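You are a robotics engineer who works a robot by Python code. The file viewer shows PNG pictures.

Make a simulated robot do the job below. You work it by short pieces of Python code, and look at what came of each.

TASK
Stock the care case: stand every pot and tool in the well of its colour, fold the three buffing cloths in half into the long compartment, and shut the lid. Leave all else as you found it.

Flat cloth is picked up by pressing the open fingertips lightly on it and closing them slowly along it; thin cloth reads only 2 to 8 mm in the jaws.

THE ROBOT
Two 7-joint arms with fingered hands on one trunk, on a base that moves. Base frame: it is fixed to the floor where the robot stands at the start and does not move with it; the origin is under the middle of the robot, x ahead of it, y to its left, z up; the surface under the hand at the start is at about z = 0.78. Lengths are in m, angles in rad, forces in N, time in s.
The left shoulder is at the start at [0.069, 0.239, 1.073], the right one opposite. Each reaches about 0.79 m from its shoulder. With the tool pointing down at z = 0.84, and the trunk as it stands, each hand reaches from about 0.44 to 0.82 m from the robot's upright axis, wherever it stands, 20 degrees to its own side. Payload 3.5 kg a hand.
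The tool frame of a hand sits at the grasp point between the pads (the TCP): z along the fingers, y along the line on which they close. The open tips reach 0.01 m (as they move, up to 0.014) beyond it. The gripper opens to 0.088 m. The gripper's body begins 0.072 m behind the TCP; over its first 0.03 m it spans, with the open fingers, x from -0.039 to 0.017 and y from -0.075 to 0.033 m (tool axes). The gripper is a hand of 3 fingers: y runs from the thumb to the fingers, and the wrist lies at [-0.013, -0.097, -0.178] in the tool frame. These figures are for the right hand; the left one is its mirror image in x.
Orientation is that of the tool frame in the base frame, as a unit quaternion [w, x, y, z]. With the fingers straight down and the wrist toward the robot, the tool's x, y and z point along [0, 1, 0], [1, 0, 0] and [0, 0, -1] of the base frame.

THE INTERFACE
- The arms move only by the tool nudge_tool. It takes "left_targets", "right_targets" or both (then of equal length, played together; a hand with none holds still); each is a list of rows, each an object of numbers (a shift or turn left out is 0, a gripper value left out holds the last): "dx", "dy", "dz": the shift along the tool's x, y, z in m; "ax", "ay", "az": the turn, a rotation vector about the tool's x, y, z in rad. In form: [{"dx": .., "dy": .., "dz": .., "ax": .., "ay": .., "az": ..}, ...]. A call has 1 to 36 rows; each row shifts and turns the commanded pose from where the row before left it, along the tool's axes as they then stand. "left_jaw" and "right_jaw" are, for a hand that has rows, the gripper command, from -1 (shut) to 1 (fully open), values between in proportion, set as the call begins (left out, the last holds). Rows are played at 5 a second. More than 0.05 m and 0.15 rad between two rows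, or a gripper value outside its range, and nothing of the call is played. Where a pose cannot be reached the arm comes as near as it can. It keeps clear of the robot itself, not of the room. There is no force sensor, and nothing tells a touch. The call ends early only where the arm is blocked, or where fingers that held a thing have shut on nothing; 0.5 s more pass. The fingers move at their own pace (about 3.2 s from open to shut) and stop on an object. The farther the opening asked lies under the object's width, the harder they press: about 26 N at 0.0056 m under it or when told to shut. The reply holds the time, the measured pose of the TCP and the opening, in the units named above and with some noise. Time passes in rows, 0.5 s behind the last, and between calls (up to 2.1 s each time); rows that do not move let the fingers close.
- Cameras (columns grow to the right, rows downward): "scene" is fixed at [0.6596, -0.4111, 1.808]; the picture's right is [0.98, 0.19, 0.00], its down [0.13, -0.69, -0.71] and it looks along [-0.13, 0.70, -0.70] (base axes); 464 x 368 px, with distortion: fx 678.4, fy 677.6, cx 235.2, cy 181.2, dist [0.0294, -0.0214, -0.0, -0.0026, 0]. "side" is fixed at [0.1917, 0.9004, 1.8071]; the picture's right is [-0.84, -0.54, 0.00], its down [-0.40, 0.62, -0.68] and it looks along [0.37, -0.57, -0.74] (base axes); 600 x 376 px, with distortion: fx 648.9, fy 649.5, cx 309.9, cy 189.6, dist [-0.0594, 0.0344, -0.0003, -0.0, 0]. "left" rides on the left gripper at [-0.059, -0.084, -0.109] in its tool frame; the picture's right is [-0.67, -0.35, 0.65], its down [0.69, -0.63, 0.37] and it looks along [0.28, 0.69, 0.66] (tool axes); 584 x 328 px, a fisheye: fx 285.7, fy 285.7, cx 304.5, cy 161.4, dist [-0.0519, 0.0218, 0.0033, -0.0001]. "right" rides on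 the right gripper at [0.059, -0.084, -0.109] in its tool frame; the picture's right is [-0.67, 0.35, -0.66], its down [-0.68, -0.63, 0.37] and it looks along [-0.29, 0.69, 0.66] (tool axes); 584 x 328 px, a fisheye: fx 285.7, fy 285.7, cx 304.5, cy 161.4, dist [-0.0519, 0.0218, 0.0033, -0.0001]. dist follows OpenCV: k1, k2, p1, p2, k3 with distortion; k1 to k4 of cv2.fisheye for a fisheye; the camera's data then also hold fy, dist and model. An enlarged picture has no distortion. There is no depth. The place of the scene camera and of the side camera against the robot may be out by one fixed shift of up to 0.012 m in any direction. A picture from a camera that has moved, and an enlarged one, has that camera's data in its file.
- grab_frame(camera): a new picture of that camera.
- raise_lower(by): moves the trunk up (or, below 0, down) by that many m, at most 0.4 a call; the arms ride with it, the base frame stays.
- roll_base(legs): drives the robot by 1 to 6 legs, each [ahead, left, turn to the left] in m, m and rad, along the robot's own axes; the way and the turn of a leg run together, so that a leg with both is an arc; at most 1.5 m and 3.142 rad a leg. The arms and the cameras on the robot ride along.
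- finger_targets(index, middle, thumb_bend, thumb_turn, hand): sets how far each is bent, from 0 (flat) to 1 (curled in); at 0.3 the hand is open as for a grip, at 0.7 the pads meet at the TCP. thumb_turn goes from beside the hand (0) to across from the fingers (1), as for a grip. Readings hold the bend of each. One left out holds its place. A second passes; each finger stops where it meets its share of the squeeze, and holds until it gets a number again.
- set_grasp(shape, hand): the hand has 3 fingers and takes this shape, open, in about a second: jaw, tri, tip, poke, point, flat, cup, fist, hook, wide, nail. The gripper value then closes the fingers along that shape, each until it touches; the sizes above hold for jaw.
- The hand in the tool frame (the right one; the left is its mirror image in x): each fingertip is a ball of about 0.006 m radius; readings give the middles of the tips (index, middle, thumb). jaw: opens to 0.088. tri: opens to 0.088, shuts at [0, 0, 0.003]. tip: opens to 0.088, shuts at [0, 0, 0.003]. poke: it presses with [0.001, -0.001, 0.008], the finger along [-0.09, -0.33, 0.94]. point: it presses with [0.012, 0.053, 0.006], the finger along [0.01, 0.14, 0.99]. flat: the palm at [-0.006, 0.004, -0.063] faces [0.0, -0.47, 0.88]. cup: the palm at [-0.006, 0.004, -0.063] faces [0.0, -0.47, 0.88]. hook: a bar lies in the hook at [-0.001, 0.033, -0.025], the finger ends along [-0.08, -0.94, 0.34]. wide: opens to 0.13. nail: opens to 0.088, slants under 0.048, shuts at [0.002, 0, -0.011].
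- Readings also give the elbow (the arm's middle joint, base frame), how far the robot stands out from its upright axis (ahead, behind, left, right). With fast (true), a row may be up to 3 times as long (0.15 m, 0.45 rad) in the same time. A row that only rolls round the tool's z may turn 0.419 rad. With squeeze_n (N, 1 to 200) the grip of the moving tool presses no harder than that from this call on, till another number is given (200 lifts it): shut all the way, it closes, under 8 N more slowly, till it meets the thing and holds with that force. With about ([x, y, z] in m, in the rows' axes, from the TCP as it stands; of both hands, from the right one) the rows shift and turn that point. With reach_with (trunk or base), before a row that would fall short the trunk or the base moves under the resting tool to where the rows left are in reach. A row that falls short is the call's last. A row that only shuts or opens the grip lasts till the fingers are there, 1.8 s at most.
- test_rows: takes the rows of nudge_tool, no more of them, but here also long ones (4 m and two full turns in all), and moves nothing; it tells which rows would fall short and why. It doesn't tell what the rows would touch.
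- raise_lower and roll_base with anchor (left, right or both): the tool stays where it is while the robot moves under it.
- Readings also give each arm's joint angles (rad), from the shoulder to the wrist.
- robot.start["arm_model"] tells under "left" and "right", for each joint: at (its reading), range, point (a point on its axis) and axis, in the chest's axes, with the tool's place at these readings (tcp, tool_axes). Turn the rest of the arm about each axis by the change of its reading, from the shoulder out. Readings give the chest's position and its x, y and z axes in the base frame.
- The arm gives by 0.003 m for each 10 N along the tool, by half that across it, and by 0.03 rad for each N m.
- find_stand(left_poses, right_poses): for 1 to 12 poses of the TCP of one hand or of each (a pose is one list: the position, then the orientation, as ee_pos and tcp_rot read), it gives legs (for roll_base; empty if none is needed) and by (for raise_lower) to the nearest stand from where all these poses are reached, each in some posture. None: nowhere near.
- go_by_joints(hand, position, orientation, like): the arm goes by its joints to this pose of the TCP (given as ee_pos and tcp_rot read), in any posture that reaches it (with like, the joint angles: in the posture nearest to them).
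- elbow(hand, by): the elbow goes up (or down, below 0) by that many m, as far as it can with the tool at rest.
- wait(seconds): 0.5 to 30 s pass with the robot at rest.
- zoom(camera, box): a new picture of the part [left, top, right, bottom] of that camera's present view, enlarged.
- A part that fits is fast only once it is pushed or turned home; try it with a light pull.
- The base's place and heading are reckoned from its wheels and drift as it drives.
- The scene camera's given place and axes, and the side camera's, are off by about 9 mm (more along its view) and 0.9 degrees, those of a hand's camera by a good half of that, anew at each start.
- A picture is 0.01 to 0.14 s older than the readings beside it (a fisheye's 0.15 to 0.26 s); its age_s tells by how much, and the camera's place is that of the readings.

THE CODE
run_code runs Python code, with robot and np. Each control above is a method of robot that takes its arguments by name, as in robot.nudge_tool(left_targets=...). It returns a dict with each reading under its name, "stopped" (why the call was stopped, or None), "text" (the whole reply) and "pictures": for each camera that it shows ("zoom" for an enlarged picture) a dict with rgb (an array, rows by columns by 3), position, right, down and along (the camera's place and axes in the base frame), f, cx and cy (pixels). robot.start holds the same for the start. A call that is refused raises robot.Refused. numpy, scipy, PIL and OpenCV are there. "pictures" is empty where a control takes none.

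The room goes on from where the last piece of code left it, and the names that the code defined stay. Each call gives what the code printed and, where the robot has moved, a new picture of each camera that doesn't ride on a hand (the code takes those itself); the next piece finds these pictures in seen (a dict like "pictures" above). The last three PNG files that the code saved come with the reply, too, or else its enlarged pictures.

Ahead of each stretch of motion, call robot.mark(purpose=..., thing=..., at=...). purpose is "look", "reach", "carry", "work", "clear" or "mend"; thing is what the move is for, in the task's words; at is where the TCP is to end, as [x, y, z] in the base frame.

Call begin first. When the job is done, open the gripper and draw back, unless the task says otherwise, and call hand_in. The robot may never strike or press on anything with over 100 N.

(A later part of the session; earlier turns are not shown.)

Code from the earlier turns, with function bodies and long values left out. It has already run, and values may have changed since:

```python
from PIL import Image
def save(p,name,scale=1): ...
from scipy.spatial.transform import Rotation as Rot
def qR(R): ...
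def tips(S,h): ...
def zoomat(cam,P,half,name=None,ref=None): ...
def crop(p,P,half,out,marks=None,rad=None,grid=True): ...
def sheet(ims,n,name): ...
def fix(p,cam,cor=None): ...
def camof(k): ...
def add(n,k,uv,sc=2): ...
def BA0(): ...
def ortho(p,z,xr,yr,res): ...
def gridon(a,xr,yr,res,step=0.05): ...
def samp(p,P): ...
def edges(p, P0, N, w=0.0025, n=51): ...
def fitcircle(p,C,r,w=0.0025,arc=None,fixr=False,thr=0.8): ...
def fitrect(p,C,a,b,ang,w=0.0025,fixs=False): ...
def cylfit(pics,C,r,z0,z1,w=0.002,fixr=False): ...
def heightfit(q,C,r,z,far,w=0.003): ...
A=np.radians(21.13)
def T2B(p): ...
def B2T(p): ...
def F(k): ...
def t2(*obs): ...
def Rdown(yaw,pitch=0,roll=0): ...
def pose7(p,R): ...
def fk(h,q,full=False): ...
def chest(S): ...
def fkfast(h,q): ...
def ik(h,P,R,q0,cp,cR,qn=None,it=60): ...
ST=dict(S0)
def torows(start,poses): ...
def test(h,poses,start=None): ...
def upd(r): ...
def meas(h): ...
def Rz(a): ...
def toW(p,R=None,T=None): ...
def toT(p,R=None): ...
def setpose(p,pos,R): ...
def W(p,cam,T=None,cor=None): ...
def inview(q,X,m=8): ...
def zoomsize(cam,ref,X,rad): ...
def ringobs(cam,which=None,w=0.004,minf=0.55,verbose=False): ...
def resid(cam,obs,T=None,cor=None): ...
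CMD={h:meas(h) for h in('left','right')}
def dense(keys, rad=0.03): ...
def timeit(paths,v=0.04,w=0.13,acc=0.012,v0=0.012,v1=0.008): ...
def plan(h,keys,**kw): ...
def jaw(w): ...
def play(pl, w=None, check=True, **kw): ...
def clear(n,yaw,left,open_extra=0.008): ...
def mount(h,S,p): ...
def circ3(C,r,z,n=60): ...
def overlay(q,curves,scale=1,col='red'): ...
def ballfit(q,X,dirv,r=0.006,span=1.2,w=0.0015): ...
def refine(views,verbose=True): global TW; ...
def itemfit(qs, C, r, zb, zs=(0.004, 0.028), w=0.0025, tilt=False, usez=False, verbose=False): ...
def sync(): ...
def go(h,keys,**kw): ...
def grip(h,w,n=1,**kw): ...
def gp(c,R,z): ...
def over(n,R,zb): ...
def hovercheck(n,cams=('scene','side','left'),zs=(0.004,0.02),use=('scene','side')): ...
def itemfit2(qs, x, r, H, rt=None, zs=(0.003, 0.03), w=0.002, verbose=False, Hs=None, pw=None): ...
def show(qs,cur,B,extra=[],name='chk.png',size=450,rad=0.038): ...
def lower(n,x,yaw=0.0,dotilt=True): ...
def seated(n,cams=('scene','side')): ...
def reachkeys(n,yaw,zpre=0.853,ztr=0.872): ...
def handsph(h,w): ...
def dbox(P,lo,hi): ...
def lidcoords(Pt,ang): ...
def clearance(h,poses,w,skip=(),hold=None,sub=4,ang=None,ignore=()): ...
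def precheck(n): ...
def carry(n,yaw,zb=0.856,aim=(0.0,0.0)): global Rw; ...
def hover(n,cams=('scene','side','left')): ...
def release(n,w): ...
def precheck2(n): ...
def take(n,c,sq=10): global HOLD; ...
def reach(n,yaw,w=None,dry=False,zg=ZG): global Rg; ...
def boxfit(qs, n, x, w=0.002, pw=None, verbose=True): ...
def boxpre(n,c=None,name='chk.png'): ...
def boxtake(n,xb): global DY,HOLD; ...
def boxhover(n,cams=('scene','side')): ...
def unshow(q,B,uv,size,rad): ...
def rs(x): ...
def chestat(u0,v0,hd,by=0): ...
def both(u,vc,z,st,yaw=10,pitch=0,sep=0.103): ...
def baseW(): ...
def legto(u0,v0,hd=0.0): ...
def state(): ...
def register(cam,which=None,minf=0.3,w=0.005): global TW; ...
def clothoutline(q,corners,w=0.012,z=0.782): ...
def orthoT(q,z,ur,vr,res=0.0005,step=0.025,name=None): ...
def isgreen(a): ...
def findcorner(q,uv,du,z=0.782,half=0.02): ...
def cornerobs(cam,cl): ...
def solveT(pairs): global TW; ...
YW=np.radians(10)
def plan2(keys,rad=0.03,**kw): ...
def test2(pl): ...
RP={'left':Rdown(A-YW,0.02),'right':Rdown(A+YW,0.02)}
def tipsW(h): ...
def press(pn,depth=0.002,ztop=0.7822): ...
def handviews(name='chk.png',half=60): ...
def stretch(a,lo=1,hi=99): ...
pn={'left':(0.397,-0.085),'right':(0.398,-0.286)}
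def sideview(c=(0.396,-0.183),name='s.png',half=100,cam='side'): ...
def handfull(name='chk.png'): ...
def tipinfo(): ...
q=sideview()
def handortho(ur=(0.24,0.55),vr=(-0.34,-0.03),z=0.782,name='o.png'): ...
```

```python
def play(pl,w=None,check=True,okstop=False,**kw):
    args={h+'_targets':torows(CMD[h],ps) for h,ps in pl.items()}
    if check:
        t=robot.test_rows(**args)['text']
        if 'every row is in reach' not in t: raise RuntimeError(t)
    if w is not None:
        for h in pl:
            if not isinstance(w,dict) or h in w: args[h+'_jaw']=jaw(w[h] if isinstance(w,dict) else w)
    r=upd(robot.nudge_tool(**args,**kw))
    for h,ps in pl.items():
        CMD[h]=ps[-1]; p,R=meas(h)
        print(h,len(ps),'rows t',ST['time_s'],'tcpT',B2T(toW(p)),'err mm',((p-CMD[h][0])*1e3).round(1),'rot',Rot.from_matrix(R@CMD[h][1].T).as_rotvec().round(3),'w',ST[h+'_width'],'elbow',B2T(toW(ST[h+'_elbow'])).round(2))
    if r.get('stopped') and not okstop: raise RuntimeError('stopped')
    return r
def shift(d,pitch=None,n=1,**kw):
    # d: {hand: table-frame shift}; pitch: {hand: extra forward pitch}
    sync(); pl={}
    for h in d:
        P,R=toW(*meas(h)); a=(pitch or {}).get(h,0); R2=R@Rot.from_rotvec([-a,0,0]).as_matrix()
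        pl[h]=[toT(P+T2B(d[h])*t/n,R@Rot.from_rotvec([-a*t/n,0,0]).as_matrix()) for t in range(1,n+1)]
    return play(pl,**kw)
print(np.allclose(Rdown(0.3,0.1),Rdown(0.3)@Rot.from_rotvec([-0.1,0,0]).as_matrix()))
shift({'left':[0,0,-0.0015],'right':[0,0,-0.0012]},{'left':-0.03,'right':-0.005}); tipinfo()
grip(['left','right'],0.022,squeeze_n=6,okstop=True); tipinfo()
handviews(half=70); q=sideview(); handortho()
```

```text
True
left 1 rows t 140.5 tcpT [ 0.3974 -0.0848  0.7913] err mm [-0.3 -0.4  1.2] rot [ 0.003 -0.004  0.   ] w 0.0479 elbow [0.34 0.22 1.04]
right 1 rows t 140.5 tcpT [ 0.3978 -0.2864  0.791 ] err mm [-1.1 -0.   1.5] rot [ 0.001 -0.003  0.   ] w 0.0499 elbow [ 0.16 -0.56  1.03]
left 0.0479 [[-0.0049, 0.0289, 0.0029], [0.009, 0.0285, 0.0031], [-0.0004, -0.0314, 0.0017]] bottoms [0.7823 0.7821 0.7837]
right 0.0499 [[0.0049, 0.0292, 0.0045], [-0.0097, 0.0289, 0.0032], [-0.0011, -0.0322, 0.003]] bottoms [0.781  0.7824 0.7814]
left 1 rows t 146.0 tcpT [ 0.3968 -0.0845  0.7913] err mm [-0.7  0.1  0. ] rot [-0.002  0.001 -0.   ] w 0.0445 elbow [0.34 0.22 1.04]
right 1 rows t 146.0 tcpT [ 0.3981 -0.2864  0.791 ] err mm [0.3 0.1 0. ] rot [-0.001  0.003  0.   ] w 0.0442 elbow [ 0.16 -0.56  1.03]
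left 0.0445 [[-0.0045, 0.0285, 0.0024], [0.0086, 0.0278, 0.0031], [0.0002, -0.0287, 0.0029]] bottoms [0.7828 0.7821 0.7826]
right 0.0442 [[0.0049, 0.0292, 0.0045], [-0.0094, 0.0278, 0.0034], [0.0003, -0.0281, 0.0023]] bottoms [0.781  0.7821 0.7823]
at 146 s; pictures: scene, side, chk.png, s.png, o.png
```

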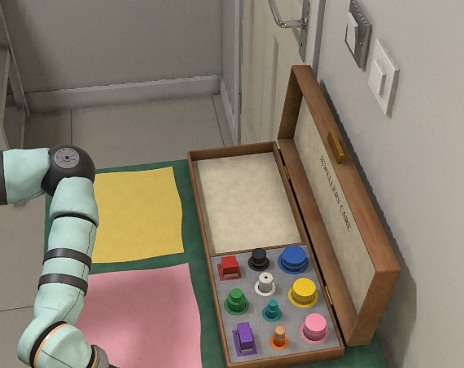

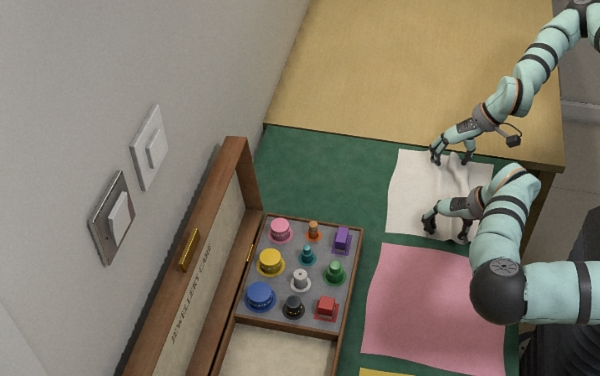

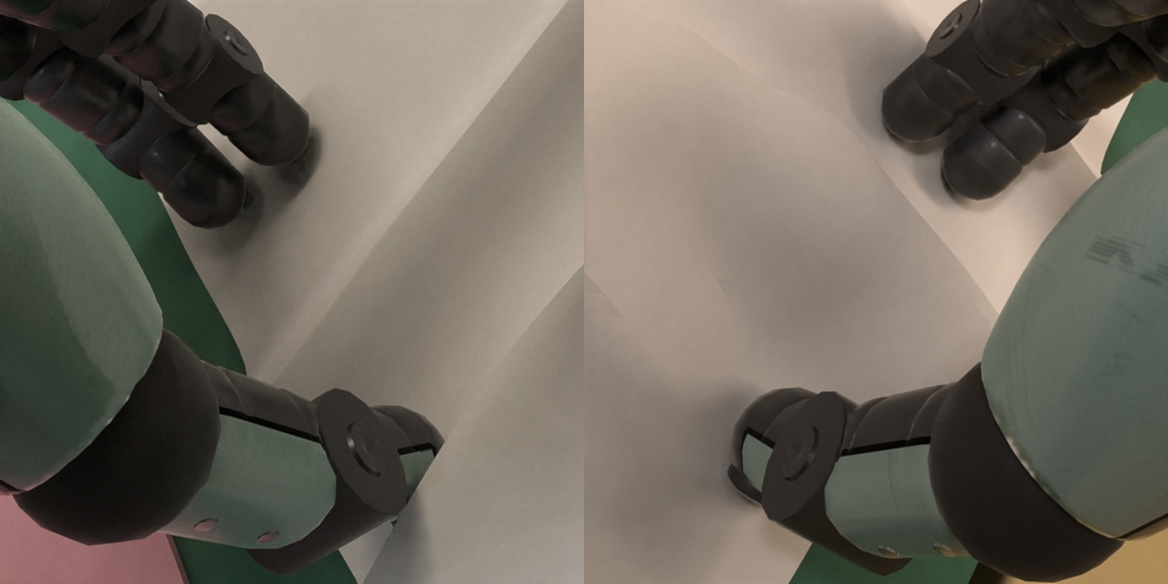

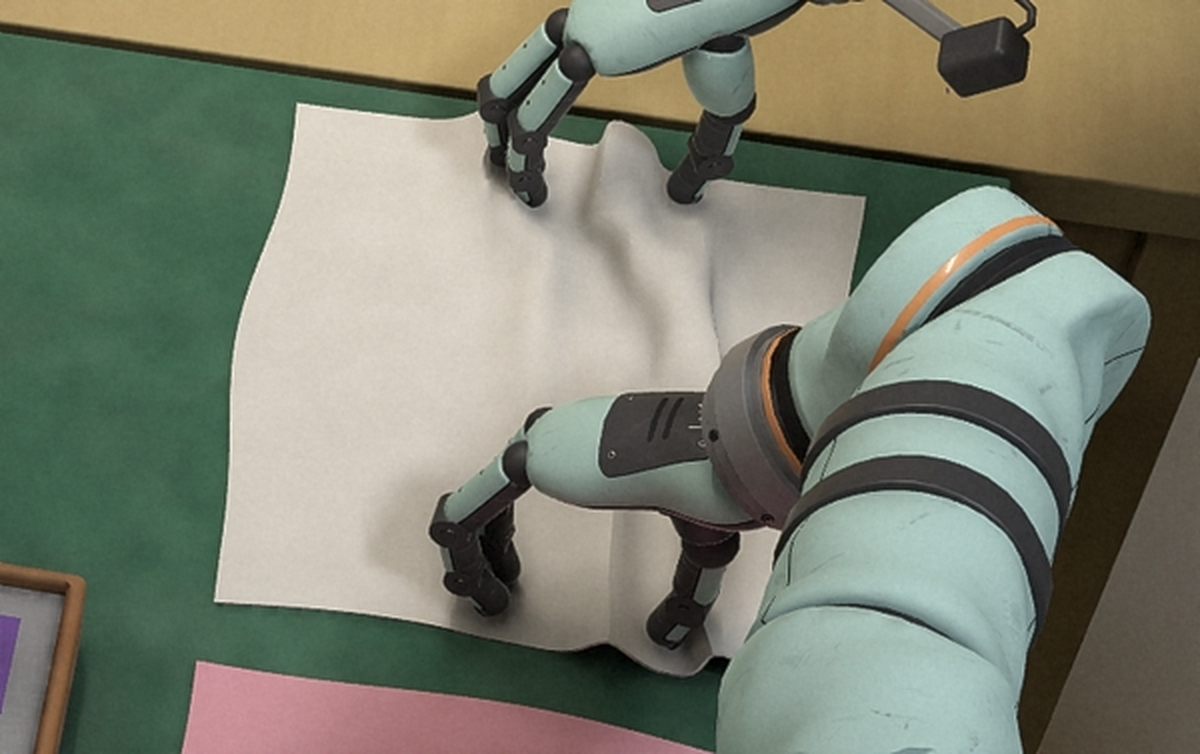

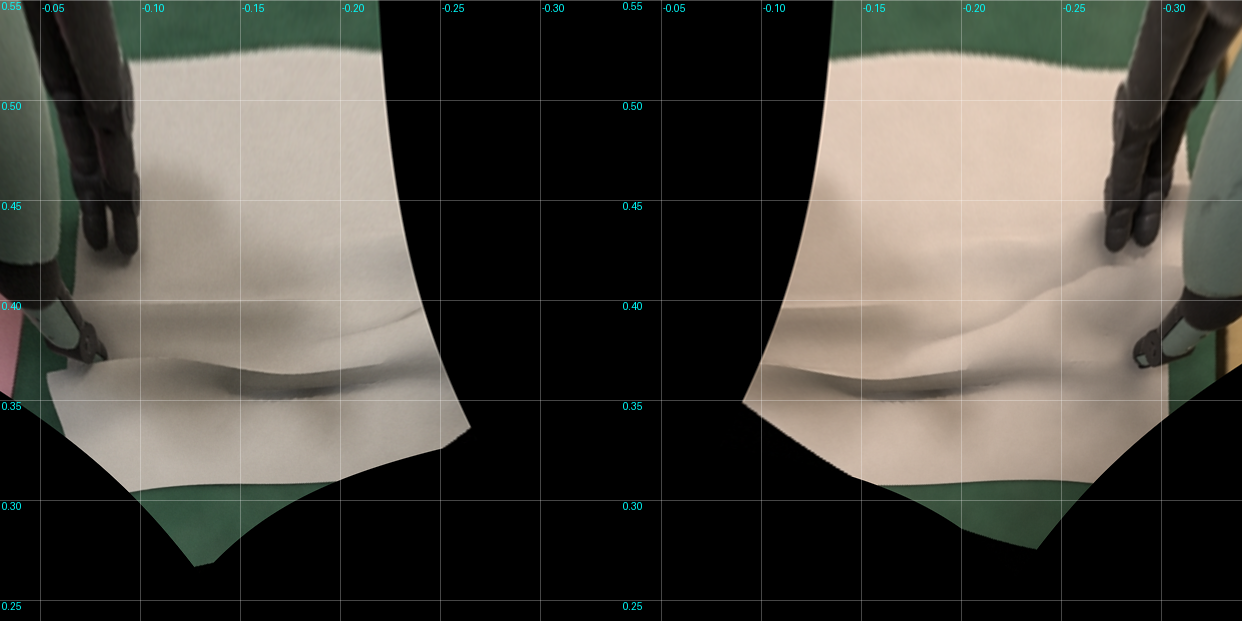

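```python
grip(['left','right'],0.020,squeeze_n=25,okstop=True); tipinfo()
handviews(half=70); q=sideview(); handortho()
```

```text
left 1 rows t 151.2 tcpT [ 0.3968 -0.0847  0.7914] err mm [ 0.1 -0.2  0.1] rot [ 0.002 -0.001  0.   ] w 0.0454 elbow [0.34 0.22 1.04]
right 1 rows t 151.2 tcpT [ 0.3971 -0.2863  0.7908] err mm [-1.  -0.2 -0.2] rot [0.001 0.002 0.   ] w 0.0453 elbow [ 0.16 -0.56  1.03]
left 0.0454 [[-0.0051, 0.0289, 0.0033], [0.0086, 0.0293, 0.0034], [0.0002, -0.0287, 0.0029]] bottoms [0.782  0.7819 0.7826]
right 0.0453 [[0.0049, 0.0292, 0.0045], [-0.0094, 0.0278, 0.0034], [0.0005, -0.029, 0.0034]] bottoms [0.7807 0.7818 0.781 ]
at 151 s; pictures: scene, side, chk.png, s.png, o.png
```

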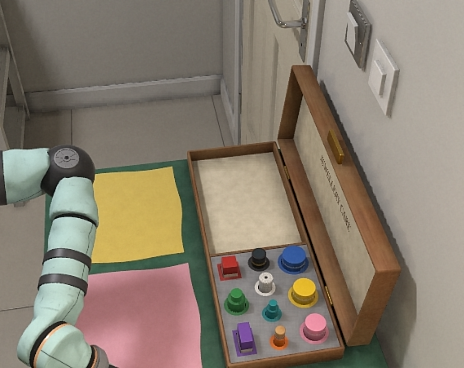

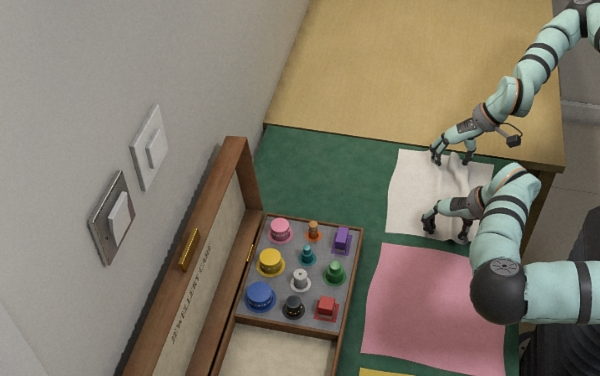

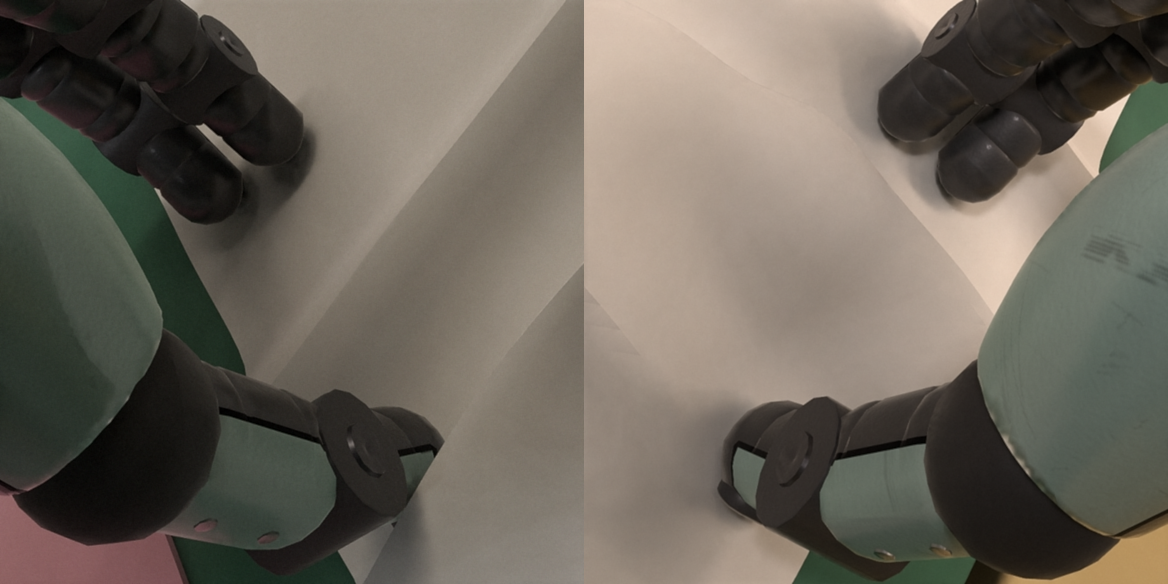

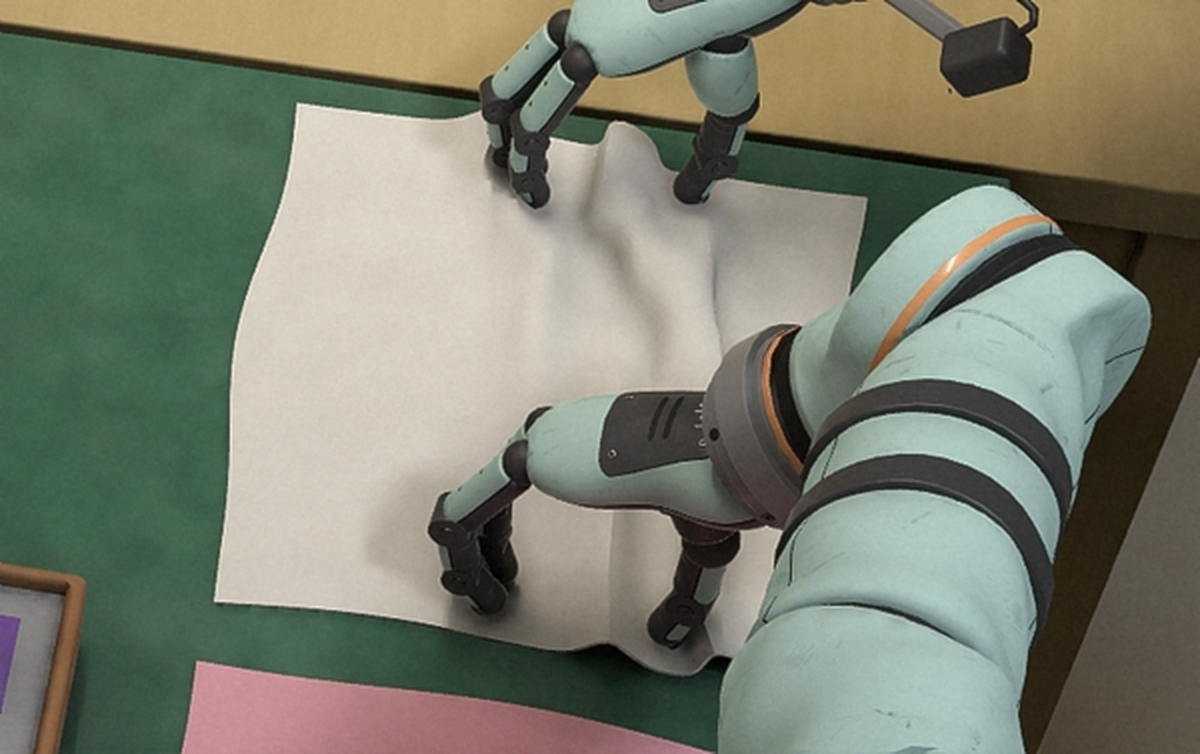

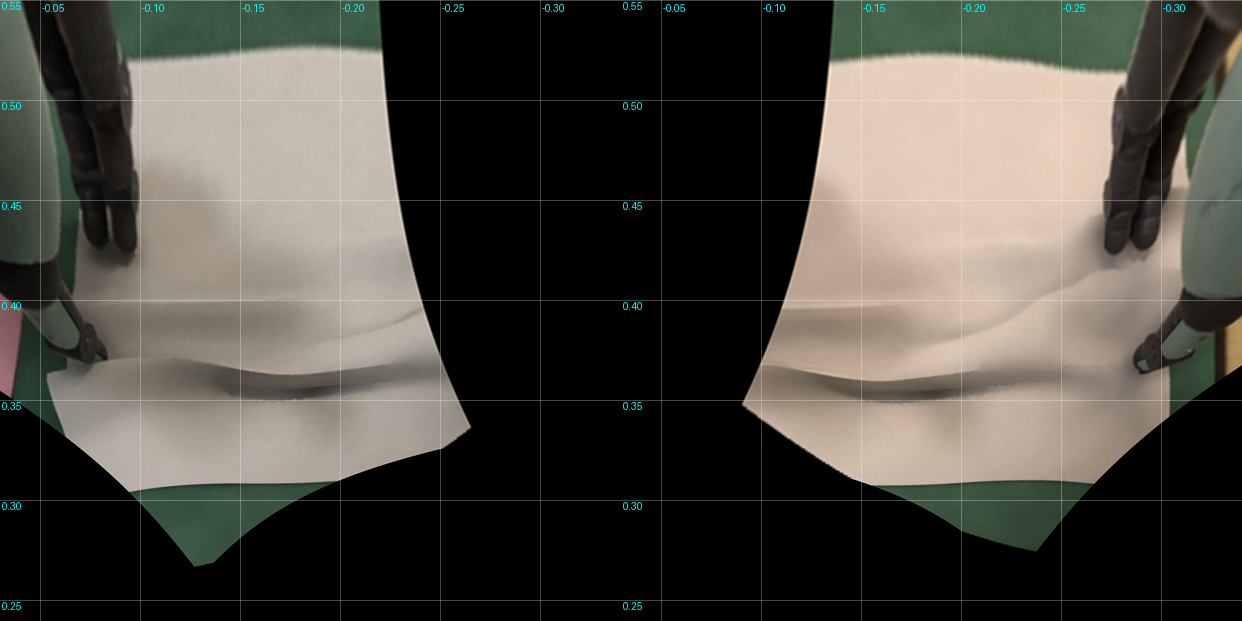

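```python
shift({'left':[0,0,0.0014],'right':[0,0,0.0017]},okstop=True); tipinfo()
grip(['left','right'],0.015,okstop=True); tipinfo()
handviews(half=70); q=sideview(); handortho()
```

```text
left 1 rows t 151.9 tcpT [ 0.3975 -0.0848  0.7917] err mm [ 0.7  0.2 -1.1] rot [-0.002  0.001 -0.   ] w 0.0453 elbow [0.34 0.22 1.04]
right 1 rows t 151.9 tcpT [ 0.3982 -0.2862  0.7911] err mm [ 1.   0.5 -1.4] rot [-0.001 -0.002 -0.   ] w 0.0424 elbow [ 0.16 -0.56  1.03]
left 0.0453 [[-0.0051, 0.0289, 0.0033], [0.0089, 0.0285, 0.003], [0.0002, -0.0287, 0.0029]] bottoms [0.7823 0.7826 0.783 ]
right 0.0424 [[0.0049, 0.0292, 0.0045], [-0.0094, 0.0278, 0.0034], [0.0008, -0.0249, 0.0023]] bottoms [0.7811 0.7822 0.7824]
left 1 rows t 157.0 tcpT [ 0.3978 -0.0847  0.7914] err mm [ 0.2  0.2 -0.3] rot [0. 0. 0.] w 0.0457 elbow [0.34 0.22 1.04]
right 1 rows t 157.0 tcpT [ 0.3981 -0.2861  0.7913] err mm [-0.1  0.   0.2] rot [ 0.002 -0.001  0.   ] w 0.0445 elbow [ 0.16 -0.56  1.03]
left 0.0457 [[-0.0051, 0.0289, 0.0033], [0.0092, 0.0286, 0.003], [0.0002, -0.0287, 0.0029]] bottoms [0.782  0.7823 0.7827]
right 0.0445 [[0.0049, 0.0292, 0.0045], [-0.0094, 0.0278, 0.0034], [-0.0004, -0.0286, 0.0015]] bottoms [0.7813 0.7824 0.7833]
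at 157 s; pictures: scene, side, chk.png, s.png, o.png
```

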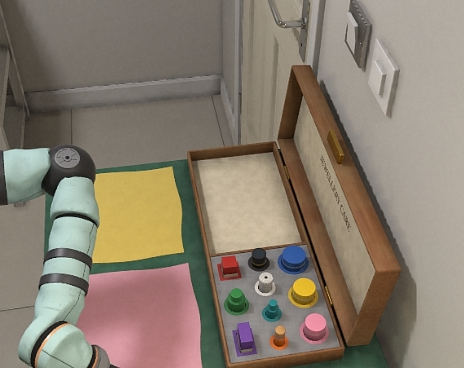

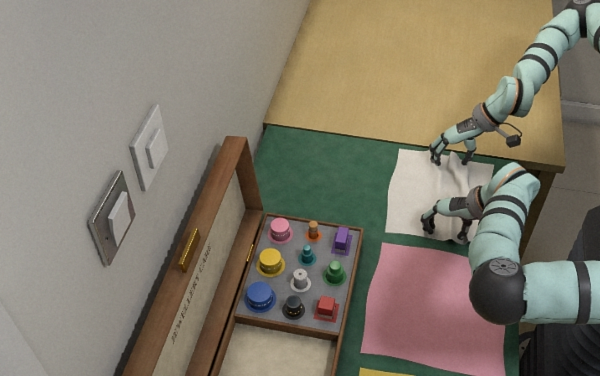

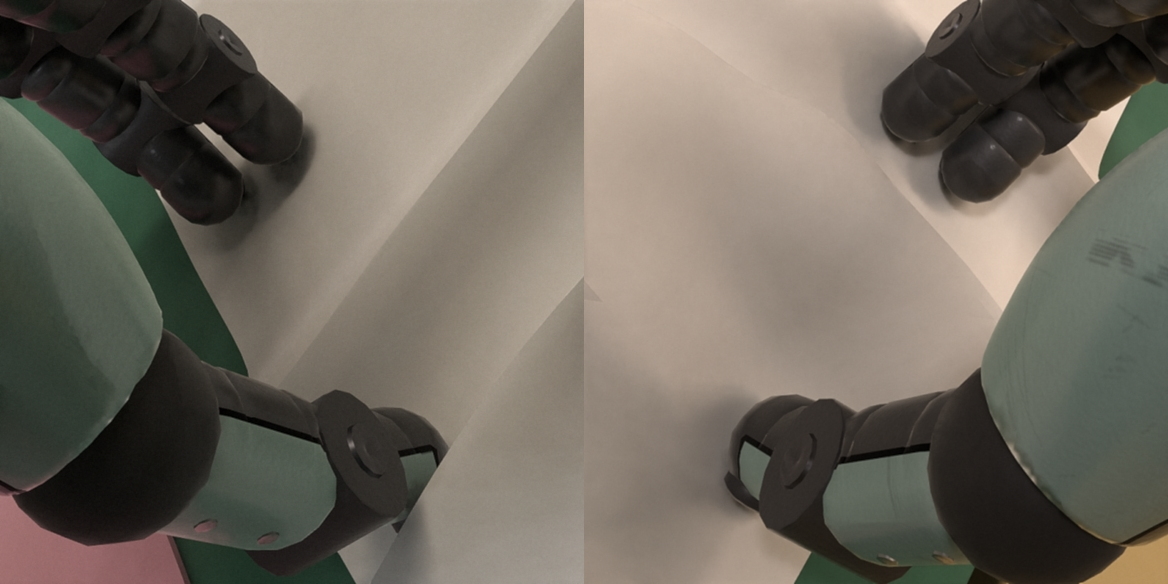

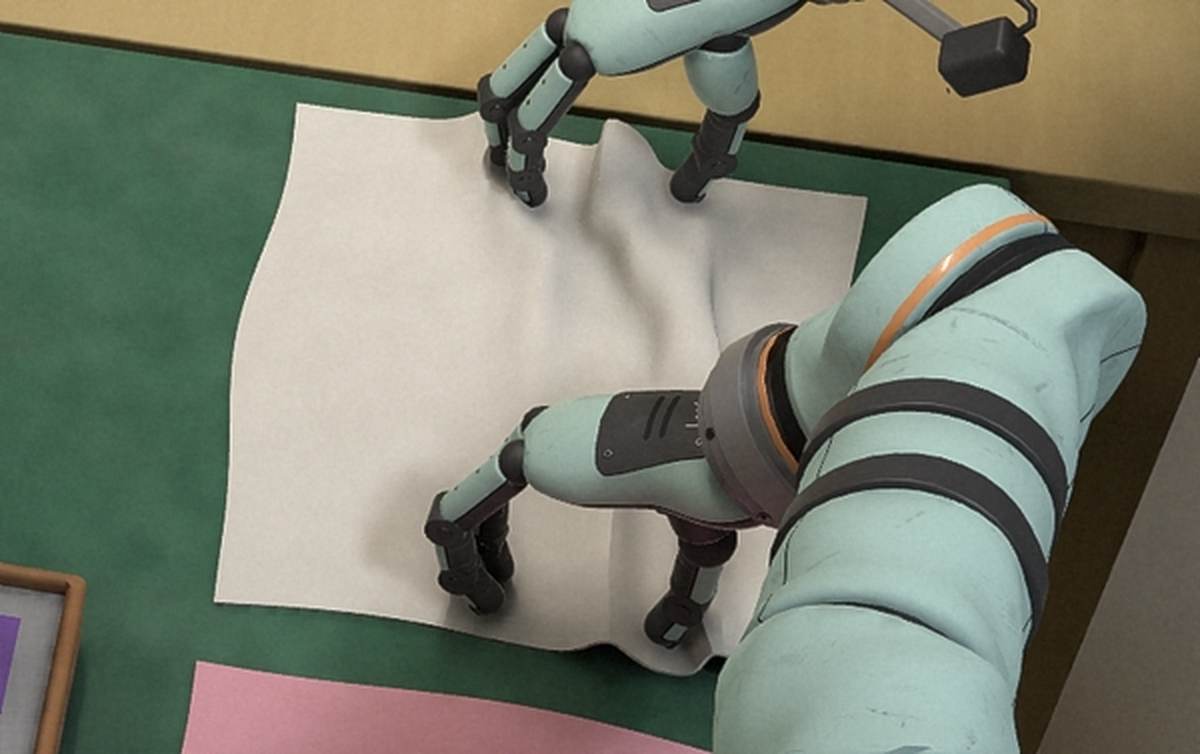

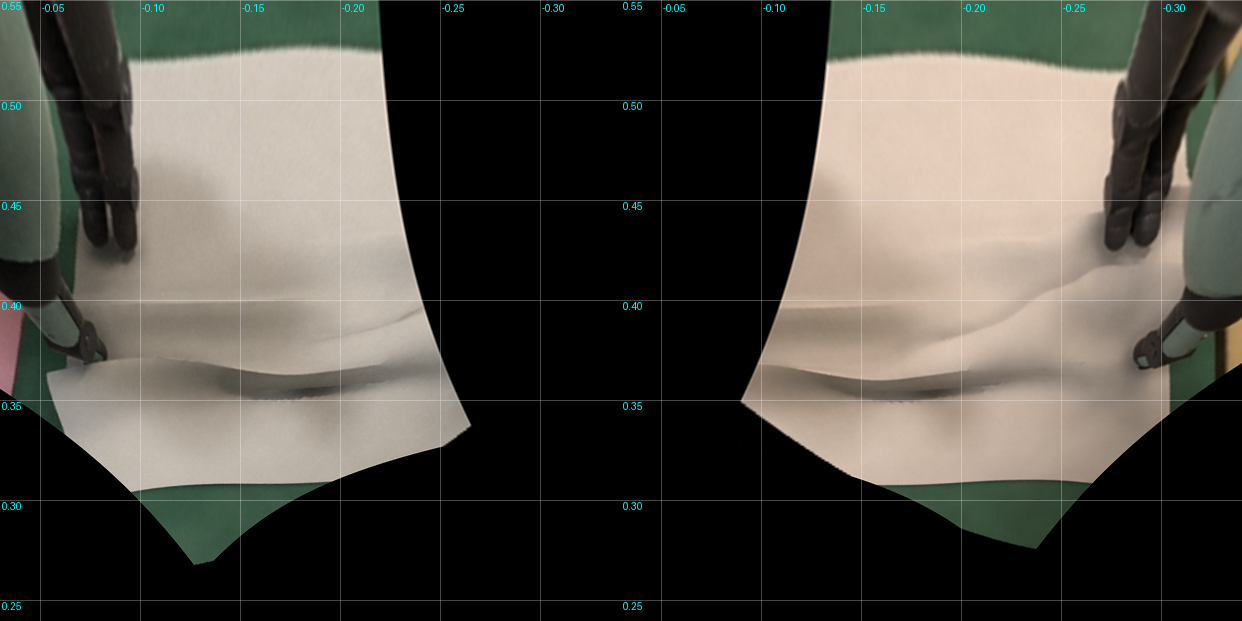

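```python
sync(); pl={}
for h,du in(('left',0.001),('right',0.009)):
    P,R=toW(*meas(h)); pl[h]=[toT(P+T2B([0,0,0.003]),R),toT(P+T2B([du,0,0.004]),R),toT(P+T2B([du,0,0.003]),R)]
play(pl,w=0.052,squeeze_n=200,okstop=True); tipinfo()
pn={h:tuple(B2T(toW(meas(h)[0]))[:2]) for h in pl}
RP={'left':Rdown(A-YW,0.005),'right':Rdown(A+YW,0.012)}
press(pn,depth=0.001)
grip(['left','right'],0.016,okstop=True); tipinfo()
handviews(half=70); q=sideview(); handortho()
```

```text
left 3 rows t 157.9 tcpT [ 0.3985 -0.0843  0.7939] err mm [-0.4  0.2 -0.5] rot [-0.     0.003 -0.   ] w 0.0517 elbow [0.34 0.22 1.05]
right 3 rows t 157.9 tcpT [ 0.4077 -0.2867  0.7941] err mm [ 0.8 -0.3 -0.2] rot [ 0. -0.  0.] w 0.0526 elbow [ 0.16 -0.55  1.03]
left 0.0517 [[-0.0052, 0.0322, 0.0025], [0.008, 0.0311, 0.0027], [0.0008, -0.0316, 0.0027]] bottoms [0.7852 0.785  0.7855]
right 0.0526 [[0.0049, 0.031, 0.0042], [-0.0092, 0.0316, 0.0037], [-0.0002, -0.0331, 0.0028]] bottoms [0.7844 0.785  0.7848]
left 3 rows t 158.9 tcpT [ 0.3988 -0.0848  0.7911] err mm [ 0.5 -0.3  1.3] rot [-0.002 -0.002 -0.001] w 0.0519 elbow [0.34 0.22 1.04]
right 3 rows t 158.9 tcpT [ 0.4076 -0.2864  0.7911] err mm [-0.3  0.3  0.5] rot [ 0.004 -0.005  0.002] w 0.0524 elbow [ 0.16 -0.55  1.03]
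left [[-0.0052, 0.0322, 0.0025], [0.008, 0.0311, 0.0027], [0.0008, -0.0316, 0.0027]] bottoms [0.7829 0.7826 0.7822]
right [[0.0049, 0.031, 0.0042], [-0.0092, 0.0316, 0.0037], [-0.0002, -0.0331, 0.0028]] bottoms [0.7815 0.782  0.7817]
left 1 rows t 160.4 tcpT [ 0.3983 -0.0849  0.7906] err mm [-0.4 -0.3 -0.5] rot [-0.002  0.001 -0.   ] w 0.0127 elbow [0.34 0.22 1.04]
right 1 rows t 160.4 tcpT [ 0.4077 -0.2867  0.7908] err mm [ 0.2 -0.3 -0.3] rot [-0.003 -0.001 -0.   ] w 0.0099 elbow [ 0.16 -0.55  1.03]
left 0.0127 [[-0.0034, 0.0038, 0.0009], [0.0088, 0.0041, -0.0012], [0.0006, -0.0073, 0.0003]] bottoms [0.7838 0.7858 0.7843]
right 0.0099 [[0.0042, 0.0047, 0.0017], [-0.0105, 0.0057, 0.0006], [0.0012, -0.0065, 0.0002]] bottoms [0.7832 0.7843 0.7845]
at 161 s; pictures: scene, side, chk.png, s.png, o.png
```

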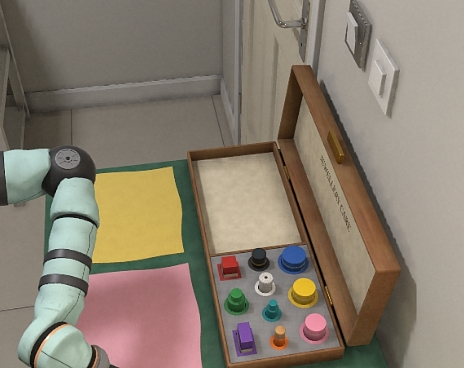

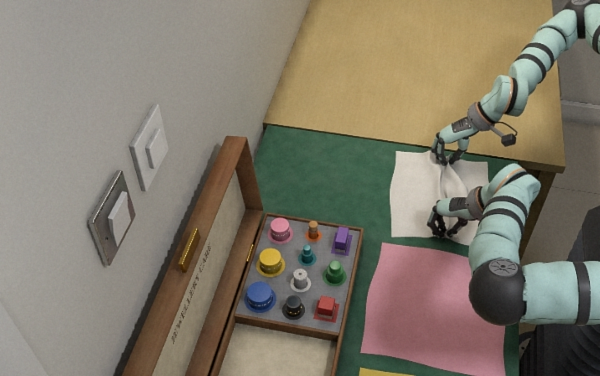

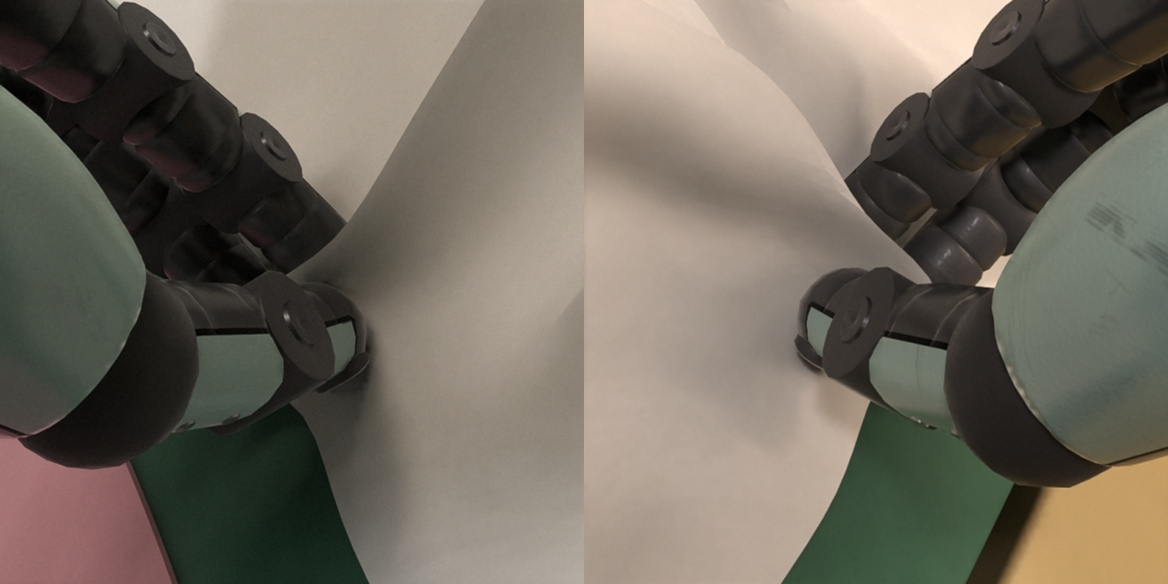

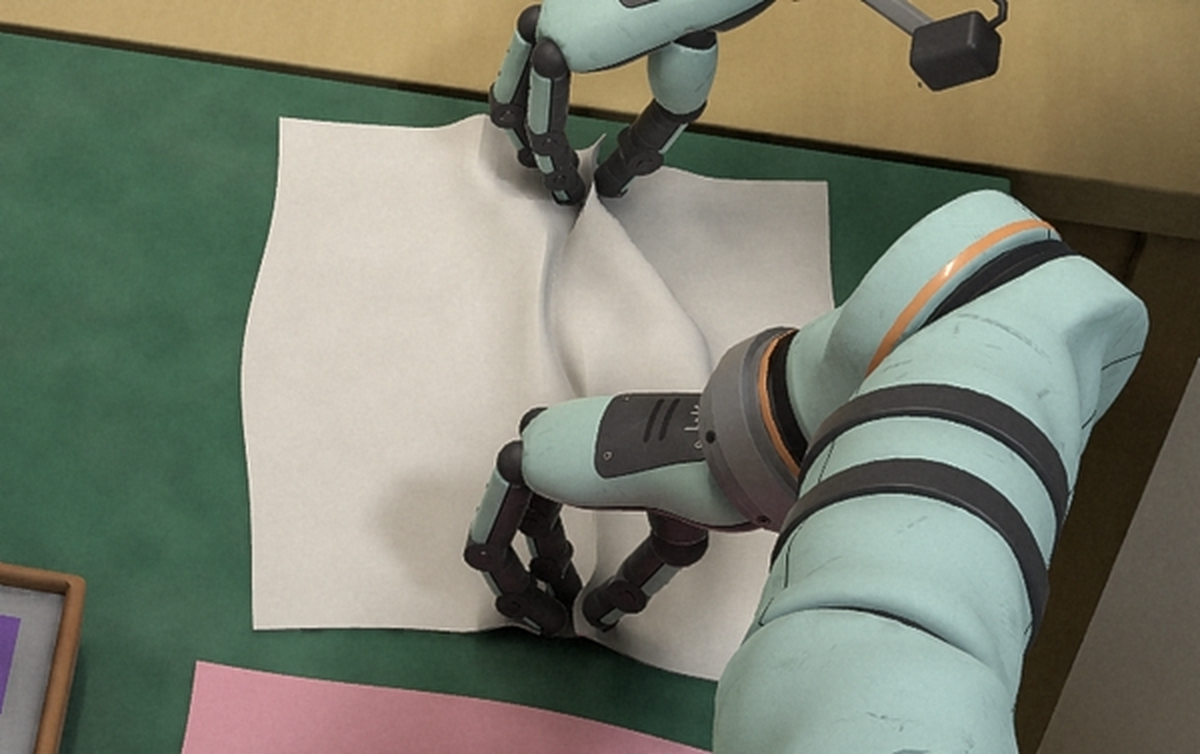

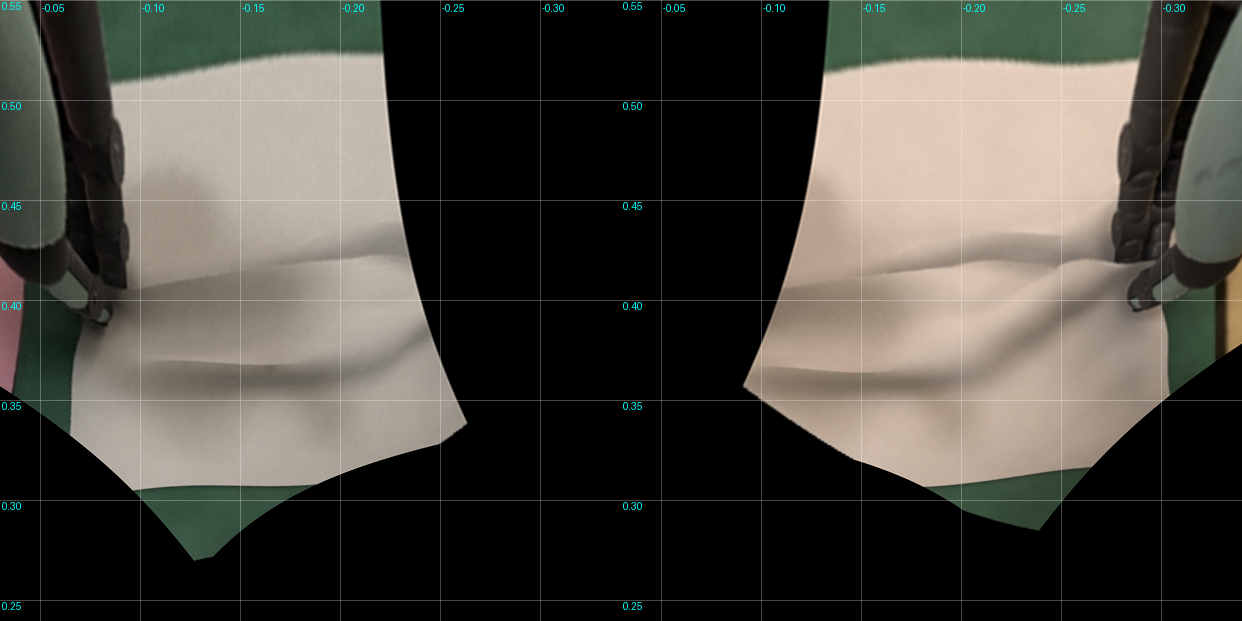

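```python
sync(); P,R=toW(*meas('right'))
ps=[toT(P+T2B([0.021*min(1,(i+1)/8),0,0.0018*min(1,(i+1)/2)]),R) for i in range(9)]
play({'right':ps},w=0.05,squeeze_n=12,okstop=True); tipinfo()
handviews(half=70); q=sideview(); orthoT(q,0.782,(0.24,0.55),(-0.34,-0.03),step=0.05,name='o.png')
```

```text
right 9 rows t 163.2 tcpT [ 0.4286 -0.2866  0.7923] err mm [-0.1  0.  -0.3] rot [-0.002  0.001 -0.   ] w 0.0503 elbow [ 0.17 -0.55  1.02]
left 0.0037 [[-0.0057, 0.003, 0.0023], [0.0088, 0.0048, 0.0033], [0.0005, -0.0098, 0.0023]] bottoms [0.7827 0.7816 0.7825]
right 0.0503 [[0.0054, 0.0309, 0.0028], [-0.0103, 0.0307, 0.0031], [-0.0008, -0.0319, 0.003]] bottoms [0.784  0.7837 0.7828]
at 163 s; pictures: scene, side, chk.png, s.png, o.png
```

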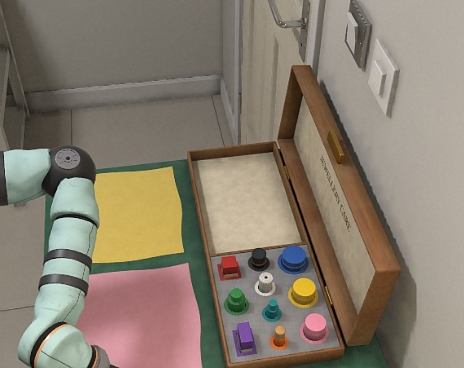

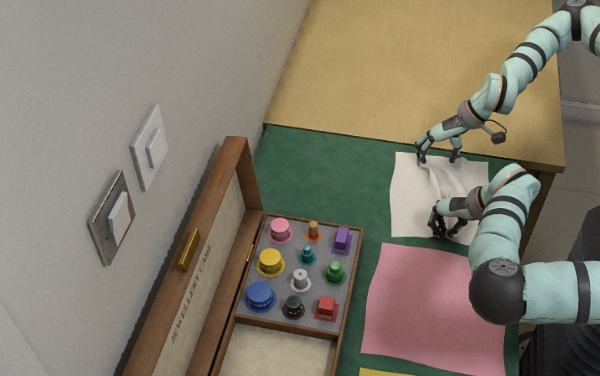

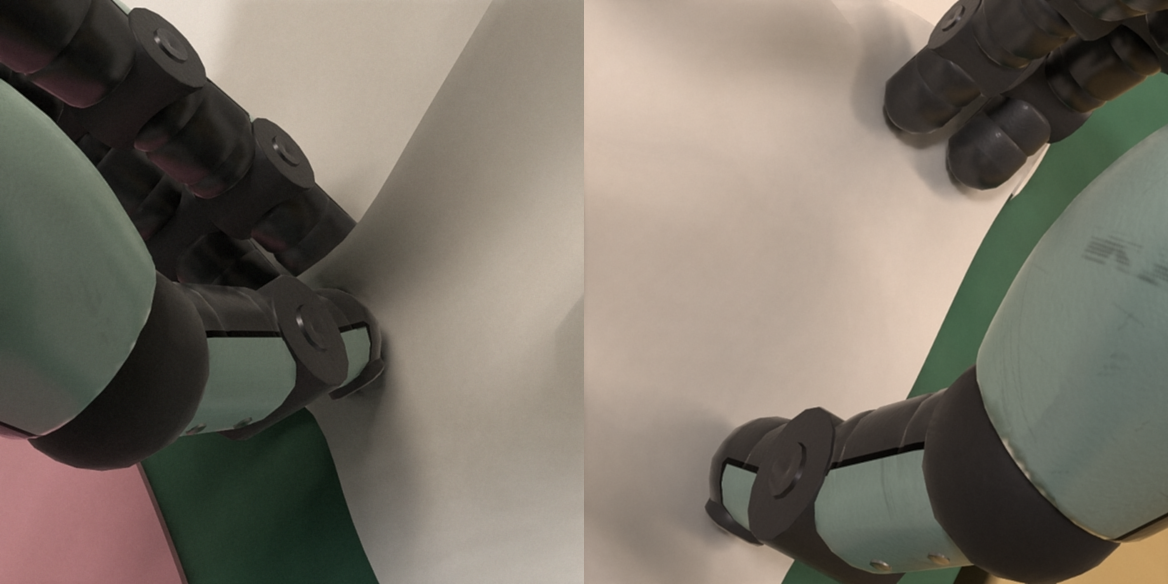

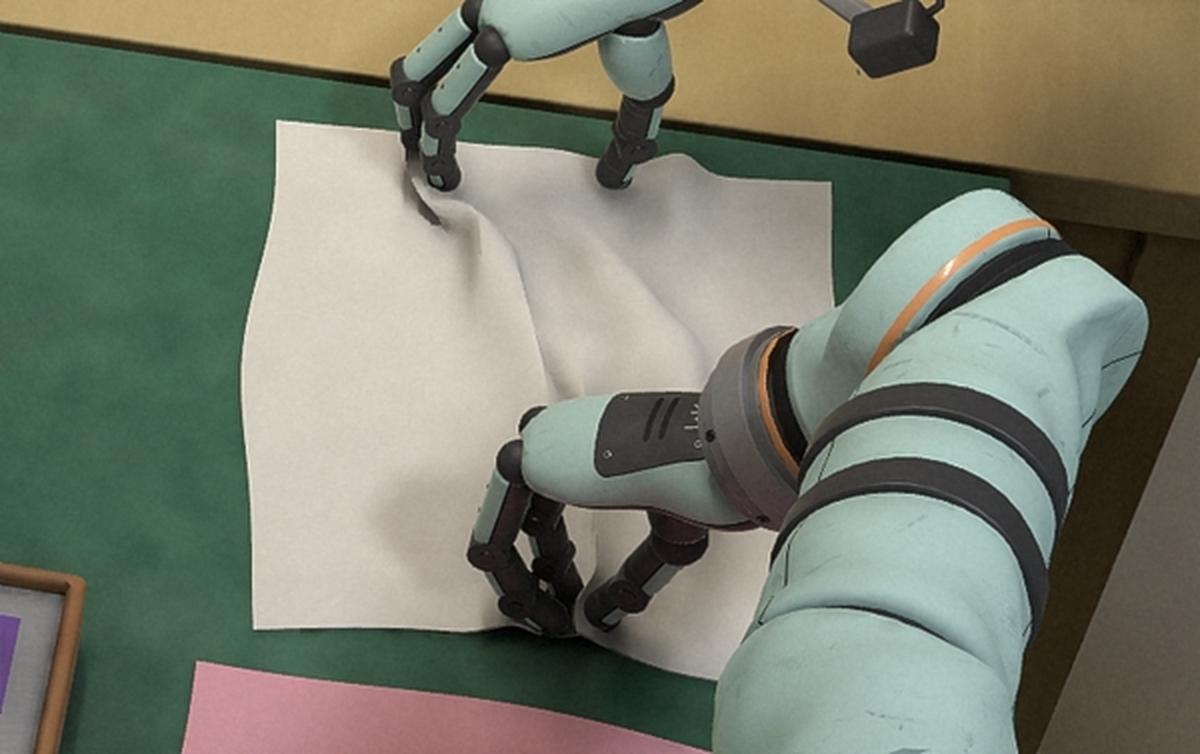

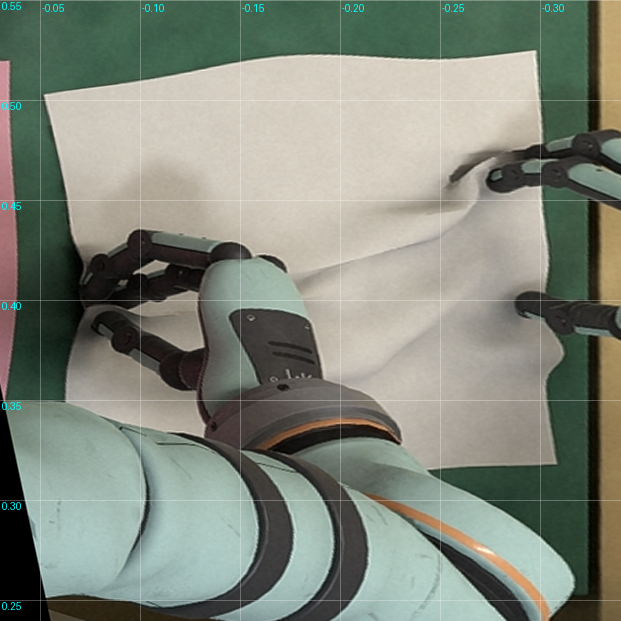

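```python
sync(); P,R=toW(*meas('right'))
ps=[toT(P+T2B([0,0,0.003]),R),toT(P+T2B([0.006,0,0.003]),R),toT(P+T2B([0.006,0,0.0]),R),toT(P+T2B([0.006,0,-0.0025]),R)]
play({'right':ps},squeeze_n=25,okstop=True); tipinfo(); print(ST['right_bend'])
r=upd(robot.finger_targets(index=0.63,middle=0.63,hand='right')); tipinfo(); print(ST['right_bend'],ST['time_s'],B2T(toW(meas('right')[0])))
handviews(half=70); q=sideview(); orthoT(q,0.782,(0.24,0.55),(-0.34,-0.03),step=0.05,name='o.png')
```

```text
right 4 rows t 164.5 tcpT [ 0.4347 -0.2868  0.7912] err mm [ 0.2 -0.1  1.4] rot [ 0.002 -0.001  0.   ] w 0.0504 elbow [ 0.17 -0.55  1.02]
left 0.0037 [[-0.0057, 0.003, 0.0023], [0.0088, 0.0048, 0.0033], [0.0005, -0.0098, 0.0023]] bottoms [0.7827 0.7816 0.7825]
right 0.0504 [[0.0054, 0.0309, 0.0028], [-0.0103, 0.0307, 0.0031], [-0.0008, -0.0319, 0.003]] bottoms [0.7829 0.7827 0.7817]
[0.48, 0.47, 0.47, 1.0]
left 0.0037 [[-0.0057, 0.003, 0.0023], [0.0088, 0.0048, 0.0033], [0.0005, -0.0098, 0.0023]] bottoms [0.7827 0.7816 0.7825]
right 0.0307 [[0.0054, 0.0139, 0.0042], [-0.0093, 0.0143, 0.003], [-0.001, -0.03, 0.0032]] bottoms [0.7809 0.7822 0.7813]
[0.62, 0.63, 0.49, 1.0] 165.6 [ 0.4345 -0.2868  0.7909]
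at 166 s; pictures: scene, side, chk.png, s.png, o.png
```

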